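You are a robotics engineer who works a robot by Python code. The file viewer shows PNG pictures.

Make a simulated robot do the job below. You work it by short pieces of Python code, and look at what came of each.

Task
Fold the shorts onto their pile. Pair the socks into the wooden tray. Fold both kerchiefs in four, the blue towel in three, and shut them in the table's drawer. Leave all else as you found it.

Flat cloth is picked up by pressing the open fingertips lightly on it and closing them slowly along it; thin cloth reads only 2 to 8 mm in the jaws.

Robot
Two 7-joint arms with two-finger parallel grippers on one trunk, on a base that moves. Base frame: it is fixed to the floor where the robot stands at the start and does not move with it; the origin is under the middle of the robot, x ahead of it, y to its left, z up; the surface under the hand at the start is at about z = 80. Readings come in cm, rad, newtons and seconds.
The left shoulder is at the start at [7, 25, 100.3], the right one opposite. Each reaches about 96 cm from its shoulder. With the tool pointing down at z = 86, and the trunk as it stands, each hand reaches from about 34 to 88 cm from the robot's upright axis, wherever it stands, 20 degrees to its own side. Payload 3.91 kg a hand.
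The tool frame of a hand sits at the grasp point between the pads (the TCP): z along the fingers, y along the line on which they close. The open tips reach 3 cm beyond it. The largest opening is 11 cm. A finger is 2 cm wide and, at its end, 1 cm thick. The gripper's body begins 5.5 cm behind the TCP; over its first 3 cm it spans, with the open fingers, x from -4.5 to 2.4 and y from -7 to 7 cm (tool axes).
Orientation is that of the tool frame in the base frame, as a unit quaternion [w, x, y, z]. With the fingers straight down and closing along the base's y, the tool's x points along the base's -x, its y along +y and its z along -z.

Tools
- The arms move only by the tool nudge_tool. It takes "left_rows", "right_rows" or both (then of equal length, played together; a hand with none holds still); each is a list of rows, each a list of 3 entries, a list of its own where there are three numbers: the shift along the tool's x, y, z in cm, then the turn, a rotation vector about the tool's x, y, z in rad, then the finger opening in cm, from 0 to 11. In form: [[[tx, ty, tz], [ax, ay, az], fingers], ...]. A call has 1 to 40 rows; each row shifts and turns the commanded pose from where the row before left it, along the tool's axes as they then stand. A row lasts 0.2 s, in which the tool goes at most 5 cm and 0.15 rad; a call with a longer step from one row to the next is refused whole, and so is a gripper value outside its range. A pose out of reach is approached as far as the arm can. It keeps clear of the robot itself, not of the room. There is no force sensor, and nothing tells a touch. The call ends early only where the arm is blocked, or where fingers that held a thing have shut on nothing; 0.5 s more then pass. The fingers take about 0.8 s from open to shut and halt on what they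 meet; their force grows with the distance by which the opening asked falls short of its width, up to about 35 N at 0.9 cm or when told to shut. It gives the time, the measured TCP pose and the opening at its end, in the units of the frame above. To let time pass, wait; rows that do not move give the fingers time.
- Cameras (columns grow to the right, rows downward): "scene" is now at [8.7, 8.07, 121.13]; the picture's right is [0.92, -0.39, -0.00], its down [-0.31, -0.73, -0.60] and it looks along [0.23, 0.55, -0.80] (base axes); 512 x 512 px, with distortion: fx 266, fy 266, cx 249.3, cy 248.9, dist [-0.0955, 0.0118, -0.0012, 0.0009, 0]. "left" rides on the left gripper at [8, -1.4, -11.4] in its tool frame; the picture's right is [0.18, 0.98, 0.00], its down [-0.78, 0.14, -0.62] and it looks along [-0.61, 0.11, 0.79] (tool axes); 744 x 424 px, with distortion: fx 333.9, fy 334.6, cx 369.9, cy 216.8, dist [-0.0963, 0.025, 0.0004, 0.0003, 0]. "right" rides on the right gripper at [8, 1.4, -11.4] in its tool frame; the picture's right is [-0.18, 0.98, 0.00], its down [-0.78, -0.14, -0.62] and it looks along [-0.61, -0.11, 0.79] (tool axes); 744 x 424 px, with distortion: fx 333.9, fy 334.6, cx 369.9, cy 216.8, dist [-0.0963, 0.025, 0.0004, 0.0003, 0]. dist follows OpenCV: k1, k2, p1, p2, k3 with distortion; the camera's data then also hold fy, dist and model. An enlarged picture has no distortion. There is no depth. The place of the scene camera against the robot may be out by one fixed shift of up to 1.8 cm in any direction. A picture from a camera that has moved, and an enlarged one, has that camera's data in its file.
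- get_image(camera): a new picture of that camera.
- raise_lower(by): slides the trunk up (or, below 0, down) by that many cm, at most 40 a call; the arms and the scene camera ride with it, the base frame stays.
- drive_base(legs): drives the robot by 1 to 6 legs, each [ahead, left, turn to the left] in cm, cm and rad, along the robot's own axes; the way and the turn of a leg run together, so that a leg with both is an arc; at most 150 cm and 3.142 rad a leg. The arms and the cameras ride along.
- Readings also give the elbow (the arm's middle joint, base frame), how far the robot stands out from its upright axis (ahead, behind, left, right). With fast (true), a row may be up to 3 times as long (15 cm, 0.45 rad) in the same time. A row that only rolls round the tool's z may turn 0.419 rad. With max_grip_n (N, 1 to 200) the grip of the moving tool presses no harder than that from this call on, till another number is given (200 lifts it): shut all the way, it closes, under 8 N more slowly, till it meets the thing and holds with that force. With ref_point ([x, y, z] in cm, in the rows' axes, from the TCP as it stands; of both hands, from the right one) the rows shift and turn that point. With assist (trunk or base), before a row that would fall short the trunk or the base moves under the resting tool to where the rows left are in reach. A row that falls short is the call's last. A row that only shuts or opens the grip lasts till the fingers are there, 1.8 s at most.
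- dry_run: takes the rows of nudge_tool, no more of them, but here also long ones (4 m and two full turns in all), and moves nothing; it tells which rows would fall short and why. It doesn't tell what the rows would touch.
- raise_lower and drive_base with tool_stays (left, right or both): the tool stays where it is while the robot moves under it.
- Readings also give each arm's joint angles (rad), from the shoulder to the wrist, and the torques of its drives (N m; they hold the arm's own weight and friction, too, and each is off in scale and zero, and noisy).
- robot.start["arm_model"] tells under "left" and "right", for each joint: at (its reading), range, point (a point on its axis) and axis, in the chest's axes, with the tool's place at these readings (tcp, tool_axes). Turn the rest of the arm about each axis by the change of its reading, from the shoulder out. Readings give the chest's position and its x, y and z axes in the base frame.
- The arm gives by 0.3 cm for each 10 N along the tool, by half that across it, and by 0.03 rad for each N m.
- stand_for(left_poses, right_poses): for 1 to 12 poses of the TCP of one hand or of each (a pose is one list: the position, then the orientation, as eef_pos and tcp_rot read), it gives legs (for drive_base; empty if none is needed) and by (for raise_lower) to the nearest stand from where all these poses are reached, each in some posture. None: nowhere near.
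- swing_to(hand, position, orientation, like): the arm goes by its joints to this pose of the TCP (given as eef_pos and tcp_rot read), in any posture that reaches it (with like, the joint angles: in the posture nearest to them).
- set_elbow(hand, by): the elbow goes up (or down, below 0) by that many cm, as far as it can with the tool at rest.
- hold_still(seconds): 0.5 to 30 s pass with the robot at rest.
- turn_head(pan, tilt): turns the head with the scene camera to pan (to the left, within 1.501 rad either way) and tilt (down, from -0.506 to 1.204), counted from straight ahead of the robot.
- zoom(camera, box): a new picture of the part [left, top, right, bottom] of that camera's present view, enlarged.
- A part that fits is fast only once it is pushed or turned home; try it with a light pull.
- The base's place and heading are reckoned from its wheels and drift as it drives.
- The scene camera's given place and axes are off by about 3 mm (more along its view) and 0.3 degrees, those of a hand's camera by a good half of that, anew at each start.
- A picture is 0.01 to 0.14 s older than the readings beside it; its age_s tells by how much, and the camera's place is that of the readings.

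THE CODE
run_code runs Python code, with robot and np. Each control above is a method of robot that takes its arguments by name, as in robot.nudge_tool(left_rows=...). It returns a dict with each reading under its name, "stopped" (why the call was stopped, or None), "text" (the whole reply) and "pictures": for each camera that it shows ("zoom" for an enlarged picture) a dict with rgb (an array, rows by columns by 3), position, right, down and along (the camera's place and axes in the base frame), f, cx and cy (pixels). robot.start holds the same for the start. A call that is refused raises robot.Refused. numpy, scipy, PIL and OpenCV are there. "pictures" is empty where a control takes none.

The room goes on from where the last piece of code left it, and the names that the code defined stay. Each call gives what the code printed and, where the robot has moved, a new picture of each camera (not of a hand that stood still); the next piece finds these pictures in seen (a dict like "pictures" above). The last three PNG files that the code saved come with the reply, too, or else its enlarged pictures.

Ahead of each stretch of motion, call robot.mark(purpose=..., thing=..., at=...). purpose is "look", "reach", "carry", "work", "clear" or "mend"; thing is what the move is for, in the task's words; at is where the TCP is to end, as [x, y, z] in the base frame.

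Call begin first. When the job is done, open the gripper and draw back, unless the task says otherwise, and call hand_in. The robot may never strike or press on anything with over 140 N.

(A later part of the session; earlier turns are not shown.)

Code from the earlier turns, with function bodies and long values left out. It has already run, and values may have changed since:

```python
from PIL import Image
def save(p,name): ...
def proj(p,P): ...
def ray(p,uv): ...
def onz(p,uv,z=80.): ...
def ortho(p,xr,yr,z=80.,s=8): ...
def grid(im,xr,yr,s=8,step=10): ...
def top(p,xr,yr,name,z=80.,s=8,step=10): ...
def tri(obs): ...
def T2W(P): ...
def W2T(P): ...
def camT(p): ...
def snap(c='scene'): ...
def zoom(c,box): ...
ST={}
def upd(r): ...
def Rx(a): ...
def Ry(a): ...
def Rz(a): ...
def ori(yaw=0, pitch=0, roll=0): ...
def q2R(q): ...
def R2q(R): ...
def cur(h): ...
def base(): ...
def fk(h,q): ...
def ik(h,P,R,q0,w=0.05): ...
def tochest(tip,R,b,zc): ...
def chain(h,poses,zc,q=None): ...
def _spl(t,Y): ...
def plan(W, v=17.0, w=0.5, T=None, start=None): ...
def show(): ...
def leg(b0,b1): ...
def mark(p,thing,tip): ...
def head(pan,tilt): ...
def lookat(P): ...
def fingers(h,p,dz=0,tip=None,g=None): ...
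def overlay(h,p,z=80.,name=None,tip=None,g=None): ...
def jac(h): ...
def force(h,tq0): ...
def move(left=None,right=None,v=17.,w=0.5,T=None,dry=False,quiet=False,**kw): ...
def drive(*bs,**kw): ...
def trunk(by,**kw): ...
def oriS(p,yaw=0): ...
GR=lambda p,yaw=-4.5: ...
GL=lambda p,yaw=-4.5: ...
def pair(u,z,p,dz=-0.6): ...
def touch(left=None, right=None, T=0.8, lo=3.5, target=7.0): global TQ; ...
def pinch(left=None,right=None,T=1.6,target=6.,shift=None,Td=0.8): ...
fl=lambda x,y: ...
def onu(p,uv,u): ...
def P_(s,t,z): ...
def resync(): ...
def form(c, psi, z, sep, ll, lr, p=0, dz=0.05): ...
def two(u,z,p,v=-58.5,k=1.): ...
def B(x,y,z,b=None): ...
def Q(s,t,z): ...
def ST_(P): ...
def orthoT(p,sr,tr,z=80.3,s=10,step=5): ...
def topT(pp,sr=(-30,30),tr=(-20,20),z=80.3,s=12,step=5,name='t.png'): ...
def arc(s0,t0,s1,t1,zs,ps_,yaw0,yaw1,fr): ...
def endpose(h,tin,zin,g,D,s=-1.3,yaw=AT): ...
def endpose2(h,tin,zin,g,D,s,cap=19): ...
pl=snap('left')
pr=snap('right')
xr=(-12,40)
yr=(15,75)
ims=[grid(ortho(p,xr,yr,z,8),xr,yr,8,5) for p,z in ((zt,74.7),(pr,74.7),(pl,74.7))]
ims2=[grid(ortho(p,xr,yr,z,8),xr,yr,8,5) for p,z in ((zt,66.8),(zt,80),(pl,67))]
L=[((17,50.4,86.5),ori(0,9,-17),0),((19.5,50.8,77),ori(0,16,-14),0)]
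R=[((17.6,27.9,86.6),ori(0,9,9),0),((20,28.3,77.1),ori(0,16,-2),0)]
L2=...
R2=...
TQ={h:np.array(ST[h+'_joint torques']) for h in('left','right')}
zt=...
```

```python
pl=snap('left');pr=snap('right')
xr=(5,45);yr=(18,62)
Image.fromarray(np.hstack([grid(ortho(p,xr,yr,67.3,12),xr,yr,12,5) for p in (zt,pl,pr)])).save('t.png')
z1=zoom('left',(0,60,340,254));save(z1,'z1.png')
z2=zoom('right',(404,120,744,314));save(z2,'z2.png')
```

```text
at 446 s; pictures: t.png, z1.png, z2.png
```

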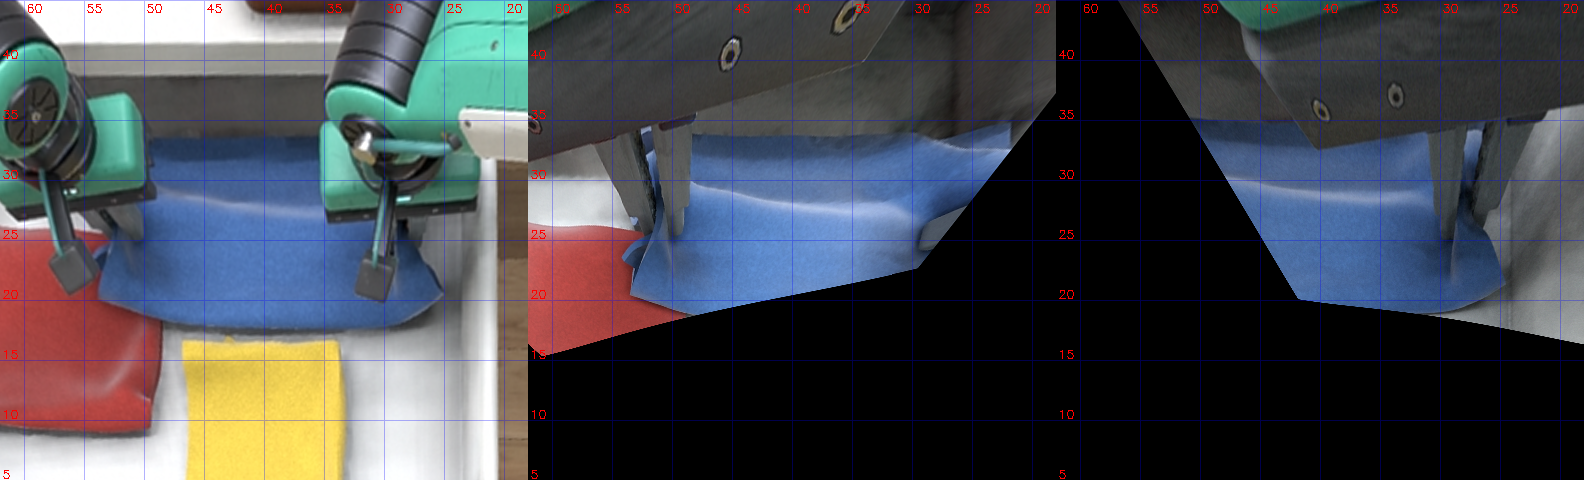

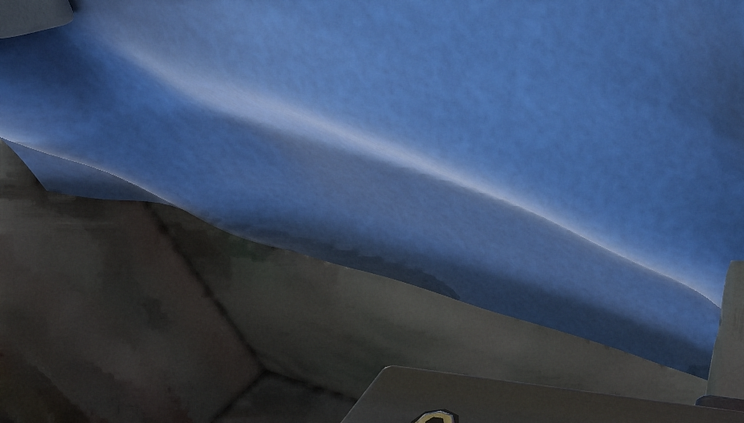

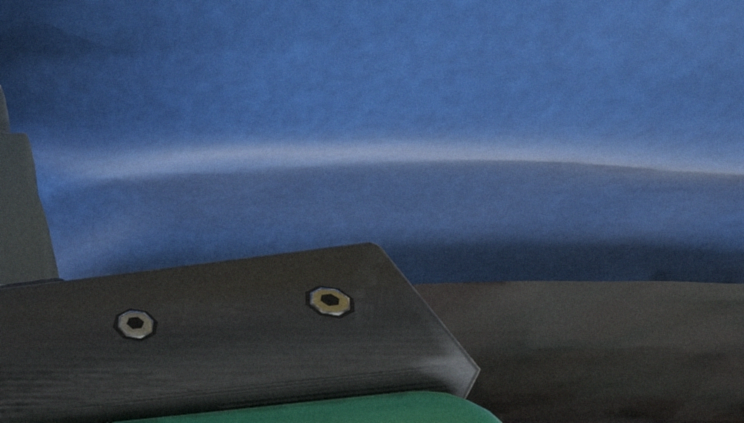

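```python
mark('clear','blue towel',(19,52,82))
L=[((25.2,52.4,68.9),ori(0,11,-4),3.8),((24.7,53.4,71.2),ori(0,11,-3),3.8),((22.5,53,77),ori(0,12,-2),3.5),((19,52,82),ori(0,14,0),3.0)]
R=[((25.6,27.3,68.2),ori(0,11,-7),3.0),((25.1,26.8,70.7),ori(0,11,-7),3.0),((23,27,77),ori(0,12,-4),3.0),((19,27,82),ori(0,14,0),3.0)]
if move(L,R,T=[0.9,0.5,0.5,0.6],dry=True):
    move(L,R,T=[0.9,0.5,0.5,0.6])
    zt=zoom('scene',(160,170,360,370));save(zt,'zt.png')
    pl=snap('left');pr=snap('right')
    xr=(0,45);yr=(18,70)
    Image.fromarray(np.hstack([grid(ortho(p,xr,yr,67.3,10),xr,yr,10,5) for p in (zt,pl,pr)])).save('t.png')
```

```text
dry 13 every row is in reach
left err [0.   0.06 0.01] rot err 0.2; right err [-0.05 -0.   -0.03] rot err 0.1; rows 13
left tip [19.   52.06 82.01] dir [ 0.24  0.   -0.97] y [-0.  1.  0.] open 3.08 q [1.21, 0.65, -1.65, 1.77, 0.98, -1.25, 1.23] tq [24.4, 2.4, 10.3, 3.0] elb [ -3.  84. 113.]
right tip [18.95 27.   81.97] dir [ 0.24  0.   -0.97] y [-0.  1.  0.] open 3.08 q [1.33, 0.51, -1.81, 1.73, -2.1, 1.2, -1.76] tq [22.6, -1.3, 11.7, 1.9] elb [  2.  -6. 115.]
base [-40.5  36.2   0.1] chest z 124.31 t 448.7 stopped None
at 449 s; pictures: scene, right, left, zt.png, t.png
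```

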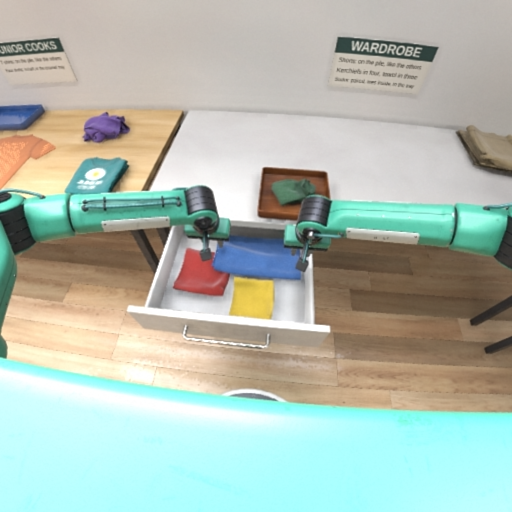

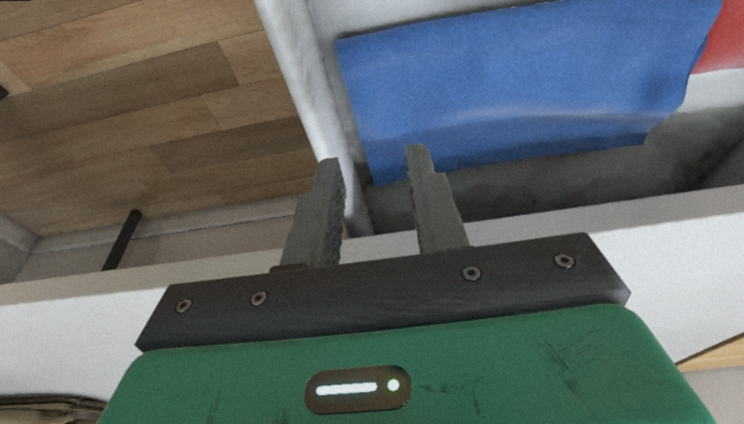

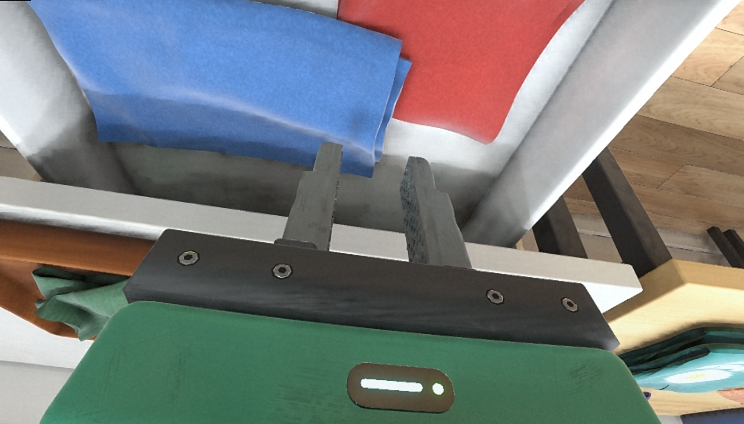

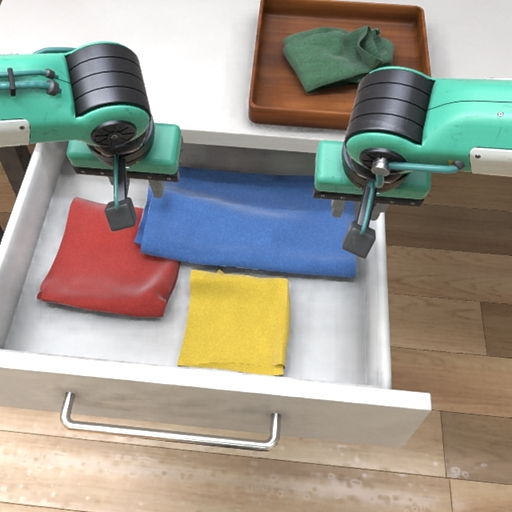

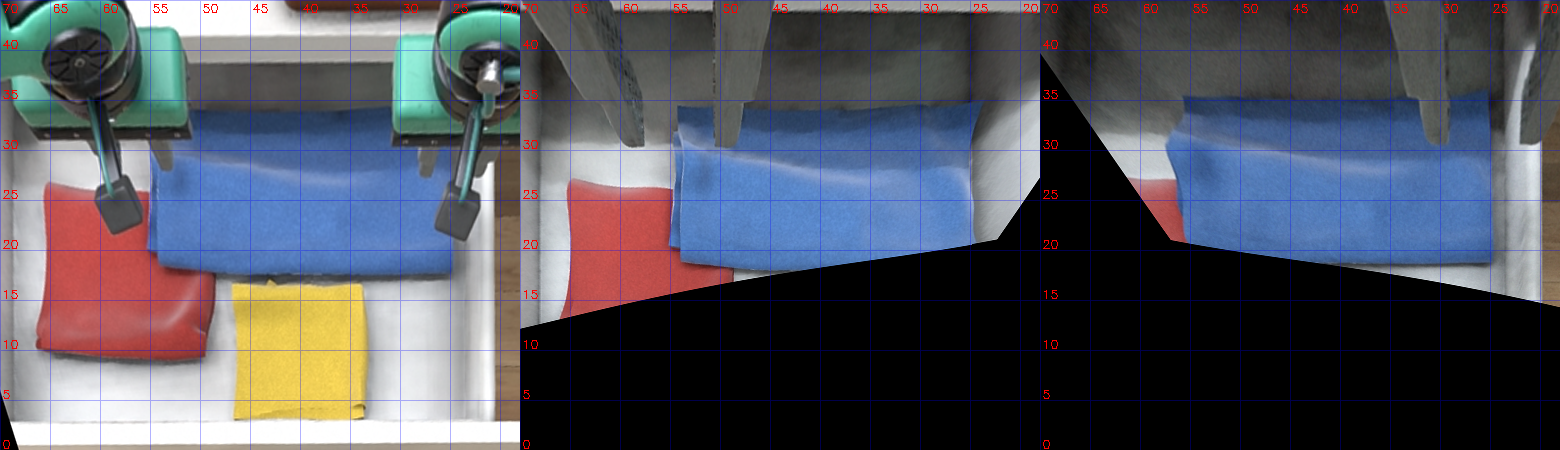

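```python
z1=zoom('left',(250,0,570,200));save(z1,'z1.png')
z2=zoom('right',(480,0,744,170));save(z2,'z2.png')
z3=zoom('scene',(165,225,265,325));save(z3,'z3.png')
print('ridge end',tri([(pl,(378,131)),(pr,(683,101))]))
print('near-left',tri([(pl,(402,40)),(zt,(141,253))]))
print('far-left',tri([(pl,(372,177)),(pr,(644,145))]))
print('far-right',tri([(pl,(98,141)),(pr,(374,185))]))
```

```text
ridge end (array([26.40442394, 53.41675294, 70.6097338 ]), [array([-2. ,  8.6]), array([ 1. , -9.2])])
near-left (array([19.6203215 , 54.32252035, 65.33488365]), [array([ 1.5, -0.5]), array([ 0.9, -0.3])])
far-left (array([33.51060597, 54.20349862, 68.75083889]), [array([-0.8,  4. ]), array([-0.2, -4.1])])
far-right (array([33.34580679, 25.44193084, 69.23898175]), [array([-0.3,  2.3]), array([-0.3, -2.2])])
at 449 s; pictures: z1.png, z2.png, z3.png
```

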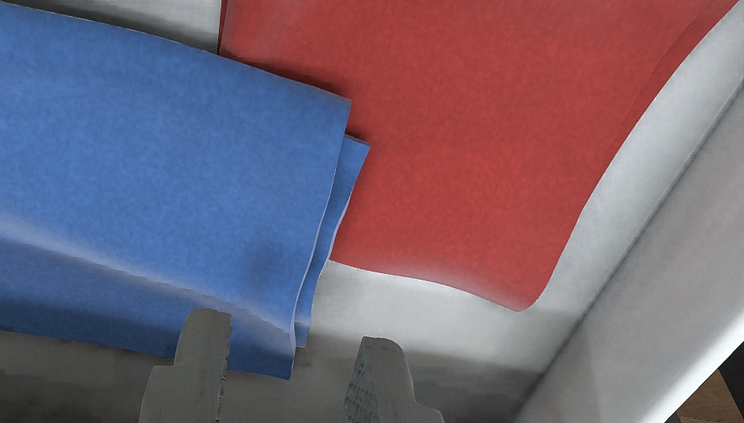

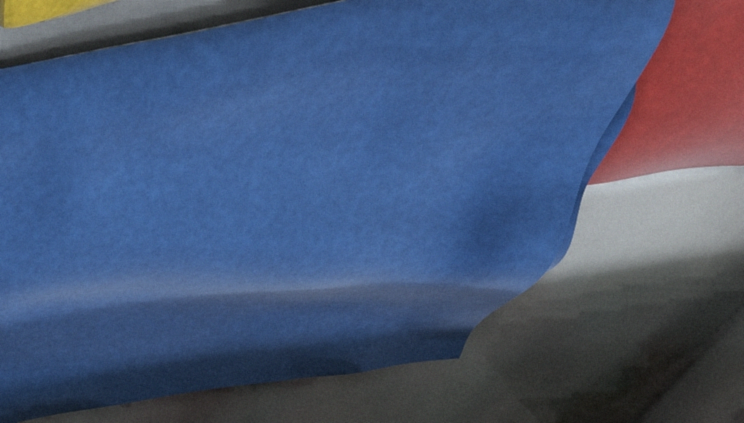

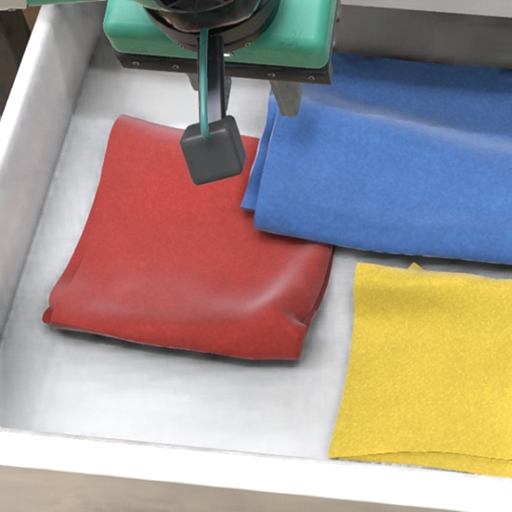

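```python
print('panel top outer',onz(zt,(431,410),76.8),onz(zt,(0,369),76.8),'inner',onz(zt,(431,394),76.8),onz(zt,(0,351),76.8))
print('bar',onz(zt,(72,426),70.1),onz(zt,(268,446),70.1))
print('table edge',onz(zt,(220,133),80),onz(zt,(300,139),80),onz(pl,(0,203),80),onz(pl,(640,291),80))
Rp=ori(0,52,0)
L=[((6,51,83),ori(0,28,0),1.2),((-6,48,80.5),ori(0,46,0),0),((-6.3,46.5,73.4),Rp,0)]
R=[((12,21,86),ori(0,12,0),3.5),((5,16,90),ori(0,8,0),4.5),((2,14,92),ori(0,5,0),5)]
print(move(L+[((30.8,46.7,73.4),Rp,0)],R+[(None,None,None)],T=[0.9,0.9,0.8,3],dry=True))
```

```text
panel top outer [[-2.48180271 18.55986694 76.8       ]] [[-2.97619465 64.3785268  76.8       ]] inner [[-0.77569439 18.44031749 76.8       ]] [[-0.98813073 65.0065357  76.8       ]]
bar [[-6.27508571 56.96868545 70.1       ]] [[-6.09084184 34.91289934 70.1       ]]
table edge [[30.17488174 44.3157537  80.        ]] [[30.26207887 33.86010642 80.        ]] [[30.17712661 25.21711005 80.        ]] [[30.93308141 80.32880902 80.        ]]
dry 28 every row is in reach
True
at 449 s; pictures: scene
```

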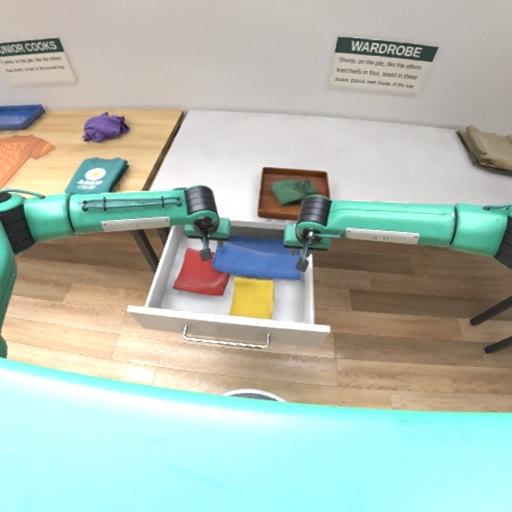

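```python
mark('reach','drawer',(-5,46.3,73.5))
L=[((7,51,83),ori(0,28,0),1.2),((-4.5,48,81),ori(0,45,0),0),((-5.0,46.3,73.5),Rp,0)]
L[1]=((-5.5,48,80.5),ori(0,45,0),0)
if move(L,R,T=[0.9,0.9,0.8],dry=True):
    move(L,R,T=[0.9,0.9,0.8])
    zt=zoom('scene',(115,190,345,420));save(zt,'zt.png')
```

```text
dry 13 every row is in reach
left err [ 0.13 -0.08 -0.09] rot err 0.3; right err [-0.04  0.04 -0.02] rot err 0.3; rows 13
left tip [-4.87 46.22 73.41] dir [ 0.79  0.   -0.61] y [-0.  1.  0.] open 0.0 q [0.74, 0.52, -2.08, 2.1, -0.41, -1.71, 1.98] tq [13.6, 3.3, 5.0, 7.7] elb [-10.  80.  97.]
right tip [ 1.96 14.04 91.98] dir [ 0.09 -0.   -1.  ] y [ 0.  1. -0.] open 5.08 q [1.48, 0.99, -1.82, 2.32, -1.92, 1.36, -1.75] tq [15.0, 0.4, 9.3, 0.8] elb [ -9. -21. 122.]
base [-40.5  36.2   0.1] chest z 124.29 t 452.6 stopped None
at 453 s; pictures: scene, right, left, zt.png
```

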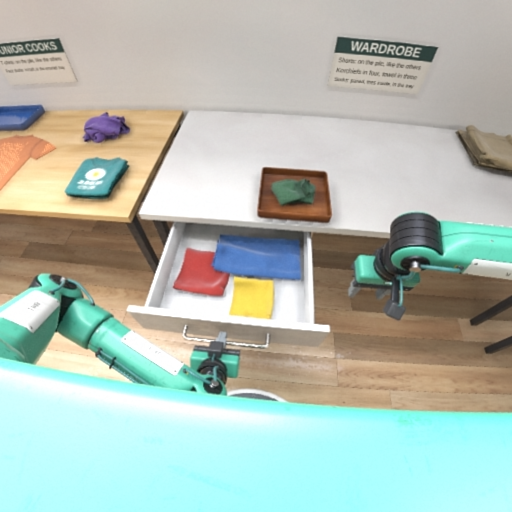

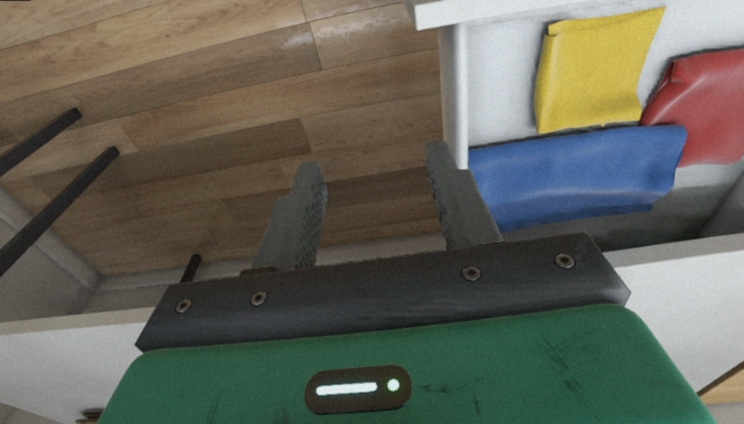

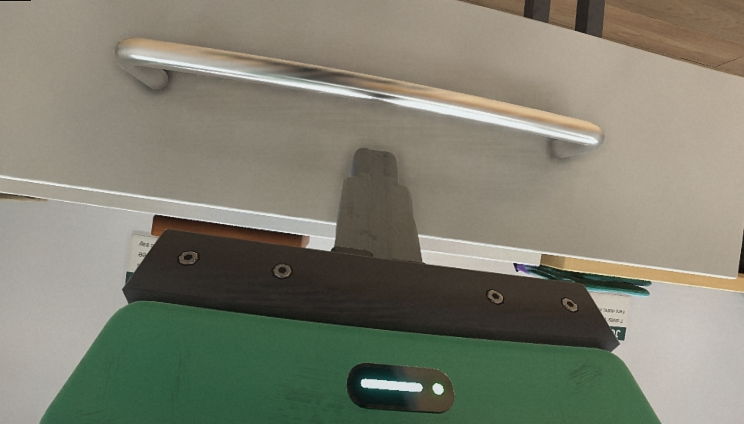

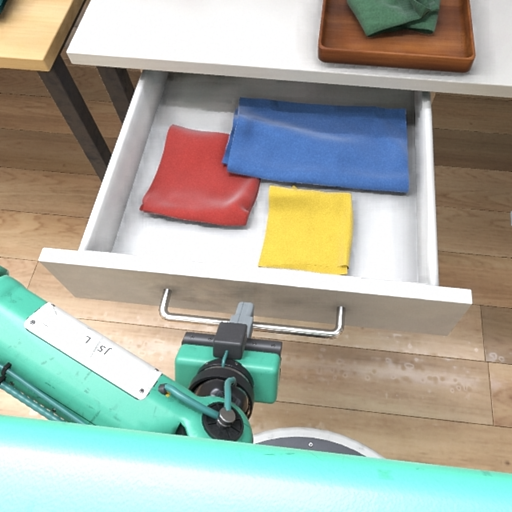

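```python
z1=zoom('right',(460,0,744,240));save(z1,'z1.png')
z2=zoom('scene',(168,225,308,330));save(z2,'z2.png')
pl=snap('left');pr=snap('right')
print('post feet', onu(pl,(160,80),-2.7), onu(pl,(560,150),-2.7))
```

```text
post feet [[-2.7        34.47587476 70.10764693]] [[-2.7        57.89346221 70.19152539]]
at 453 s; pictures: z1.png, z2.png
```

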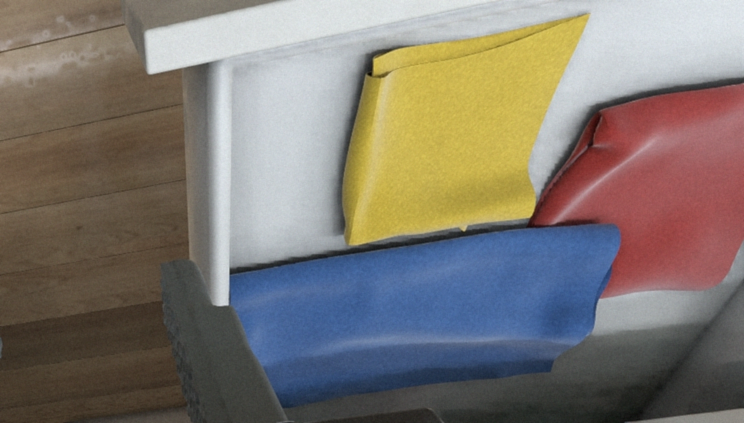

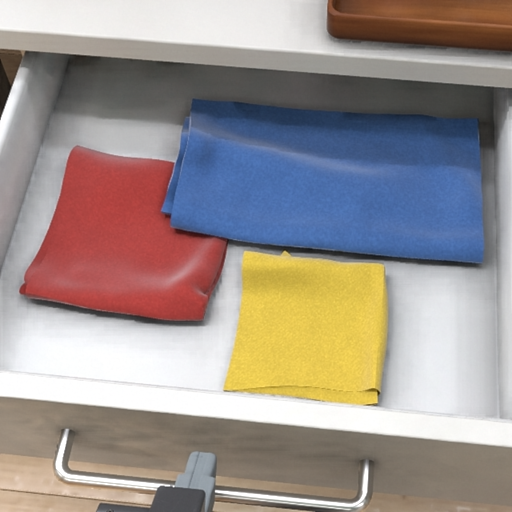

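```python
mark('work','drawer',(31.7,46.5,73.5))
TQ={'left':np.array(ST['left_joint torques'])}
L=[((-2.8,46.3,73.5),Rp,0),((26.5,46.5,73.4),Rp,0),((30.1,46.5,73.4),Rp,0)]
if move(L,T=[0.7,2.6,0.9],dry=True):
    move(L,T=[0.7,2.6,0.9])
    zt=zoom('scene',(140,170,340,320));save(zt,'zt.png')
```

```text
dry 21 every row is in reach
left err [ 0.11 -0.06 -0.09] rot err 0.3; rows 21
left tip [30.21 46.44 73.31] dir [ 0.79  0.   -0.62] y [-0.  1.  0.] open 0.0 q [1.06, 0.41, -1.84, 1.42, 0.05, -0.99, 1.79] tq [26.4, 1.8, 9.6, 3.0] elb [ -1.  75. 106.]
right tip [ 1.96 14.01 91.97] dir [ 0.09  0.   -1.  ] y [0. 1. 0.] open 5.08 q [1.48, 0.99, -1.82, 2.32, -1.92, 1.36, -1.75] tq [14.8, 0.5, 8.7, 2.6] elb [ -9. -21. 122.]
base [-40.4  36.2   0.1] chest z 124.32 t 457.1 stopped None
at 457 s; pictures: scene, left, zt.png
```

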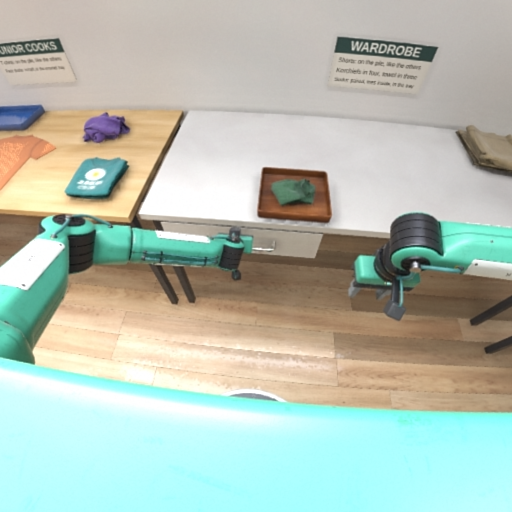

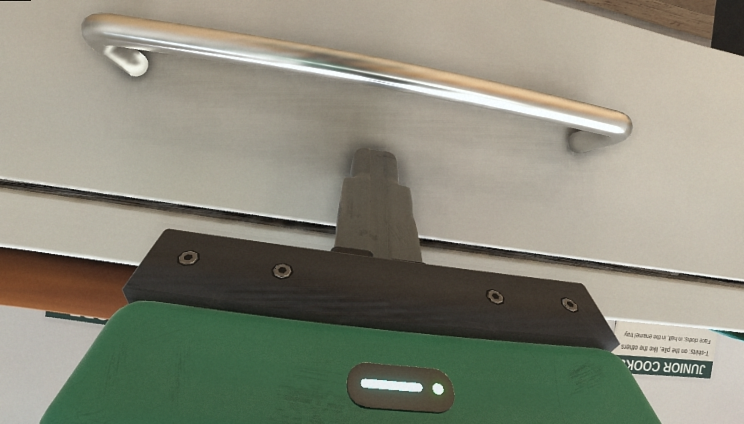

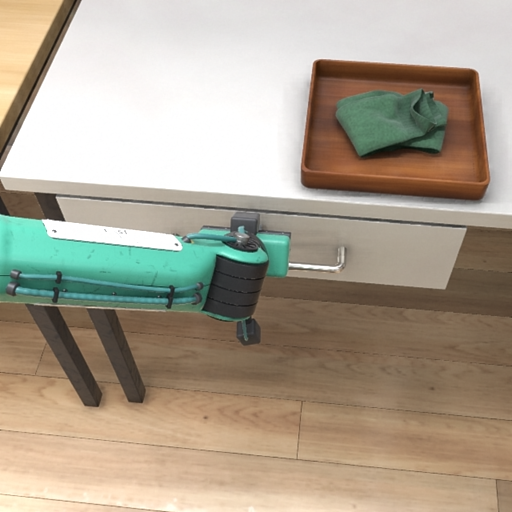

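```python
def fdir(h,tq0,d):
    J=jac(h); dq=np.array(ST[h+'_joint torques'])-tq0
    sol=np.linalg.lstsq(J[:,:3],dq,rcond=None)[0]; return sol
tq0=np.array(ST['left_joint torques']); e0=cur('left')[0][0]-30.1
for u in (30.9,31.4,31.9,32.4):
    move([((u,46.5,73.4),Rp,0)],T=[0.6],quiet=True)
    lag=u+e0-cur('left')[0][0]; f=fdir('left',tq0,None)
    print(u,np.round(cur('left')[0],2),'lag %.2f'%lag,'f',np.round(f,1),base())
    if lag>0.2 or abs(f[0])>10: break
```

```text
30.9 [31.07 46.45 73.37] lag -0.06 f [-1.5  0.3 -0. ] [-40.44060222  36.24834743   0.05729578]
31.4 [31.49 46.45 73.35] lag 0.03 f [ 1.1 -1.1 -1.9] [-40.45386059  36.24342648   0.05729578]
31.9 [31.8  46.47 73.36] lag 0.21 f [ 7.1 -2.7 -3.8] [-40.45386059  36.24342648   0.05729578]
at 460 s; pictures: scene, left
```

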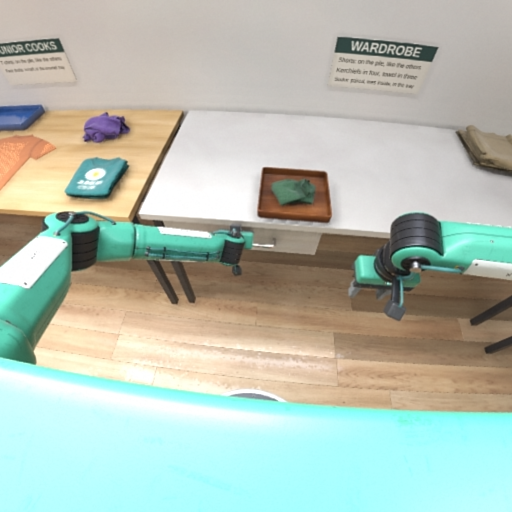

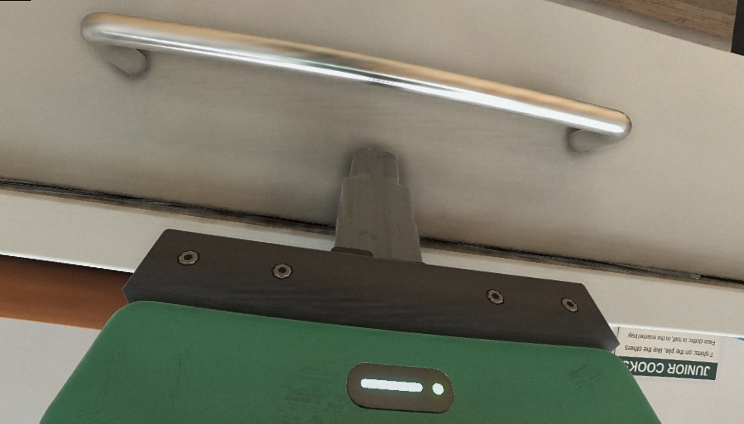

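```python
mark('clear','drawer',(4,58,91))
L=[((27,46.8,74.5),Rp,0.5),((14,52,83),ori(0,34,0),3.5),((4,58,91),ori(0,14,0),5)]
if move(L,T=[0.6,0.9,0.9],dry=True): move(L,T=[0.6,0.9,0.9])
z1=zoom('scene',(140,150,350,290));save(z1,'z1.png')
z2=zoom('scene',(412,90,512,190));save(z2,'z2.png')
print('bar now',onz(snap('scene'),(0,0),70.1) is not None)
```

```text
dry 12 every row is in reach
left err [ 0.05 -0.03 -0.05] rot err 0.2; rows 12
left tip [ 4.05 57.97 90.95] dir [ 0.24  0.   -0.97] y [-0.  1.  0.] open 4.93 q [1.4, 0.97, -1.79, 2.33, 1.0, -1.35, 1.45] tq [18.4, 2.2, 8.6, 2.9] elb [-10.  93. 120.]
right tip [ 1.97 14.06 91.98] dir [ 0.09 -0.   -1.  ] y [ 0.  1. -0.] open 5.08 q [1.48, 0.99, -1.82, 2.32, -1.92, 1.36, -1.75] tq [15.8, 0.5, 9.6, 2.0] elb [ -9. -21. 122.]
base [-40.5  36.2   0.1] chest z 124.36 t 462.7 stopped None
bar now True
at 463 s; pictures: scene, left, z1.png, z2.png
```

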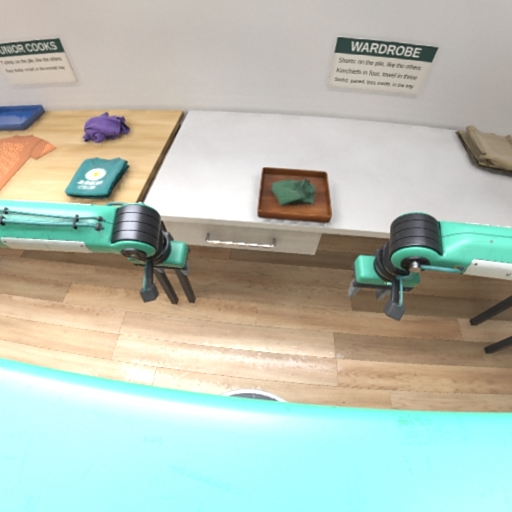

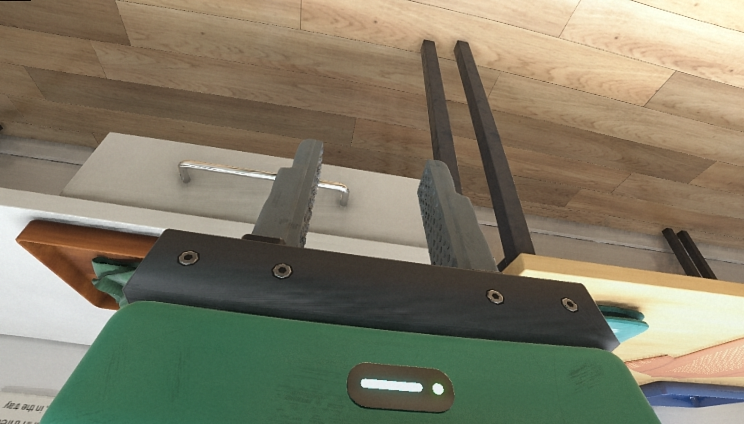

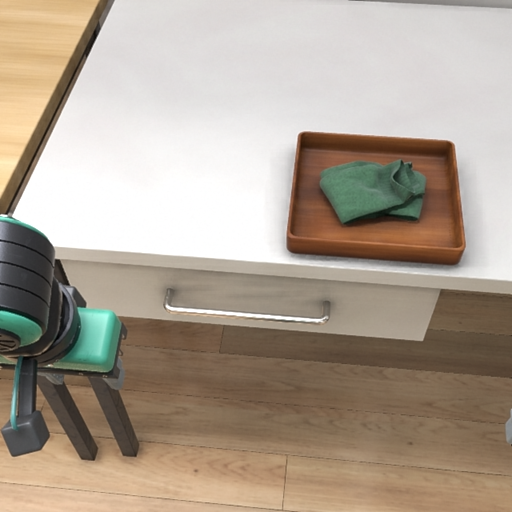

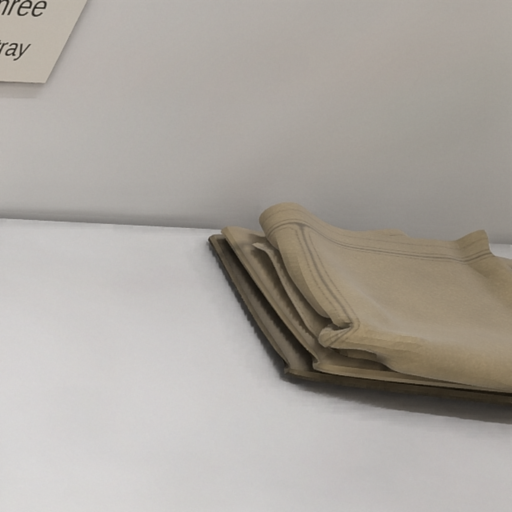

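```python
print('bar',onz(z1,(175,309),70.1),onz(z1,(320,320),70.1),'table edge',onz(z1,(250,260),80))
z3=zoom('scene',(255,160,335,230));save(z3,'z3.png')
```

```text
bar [[28.36950284 56.80833603 70.1       ]] [[28.64608904 35.22718762 70.1       ]] table edge [[30.49804    45.59789381 80.        ]]
at 463 s; pictures: z3.png
```

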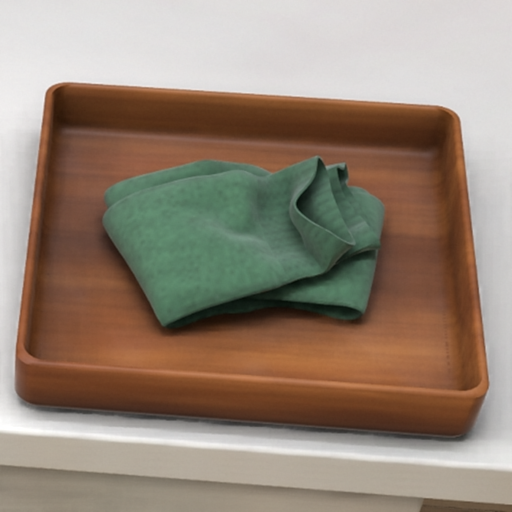

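Request:
hand_in()

```text
Handed in.
```

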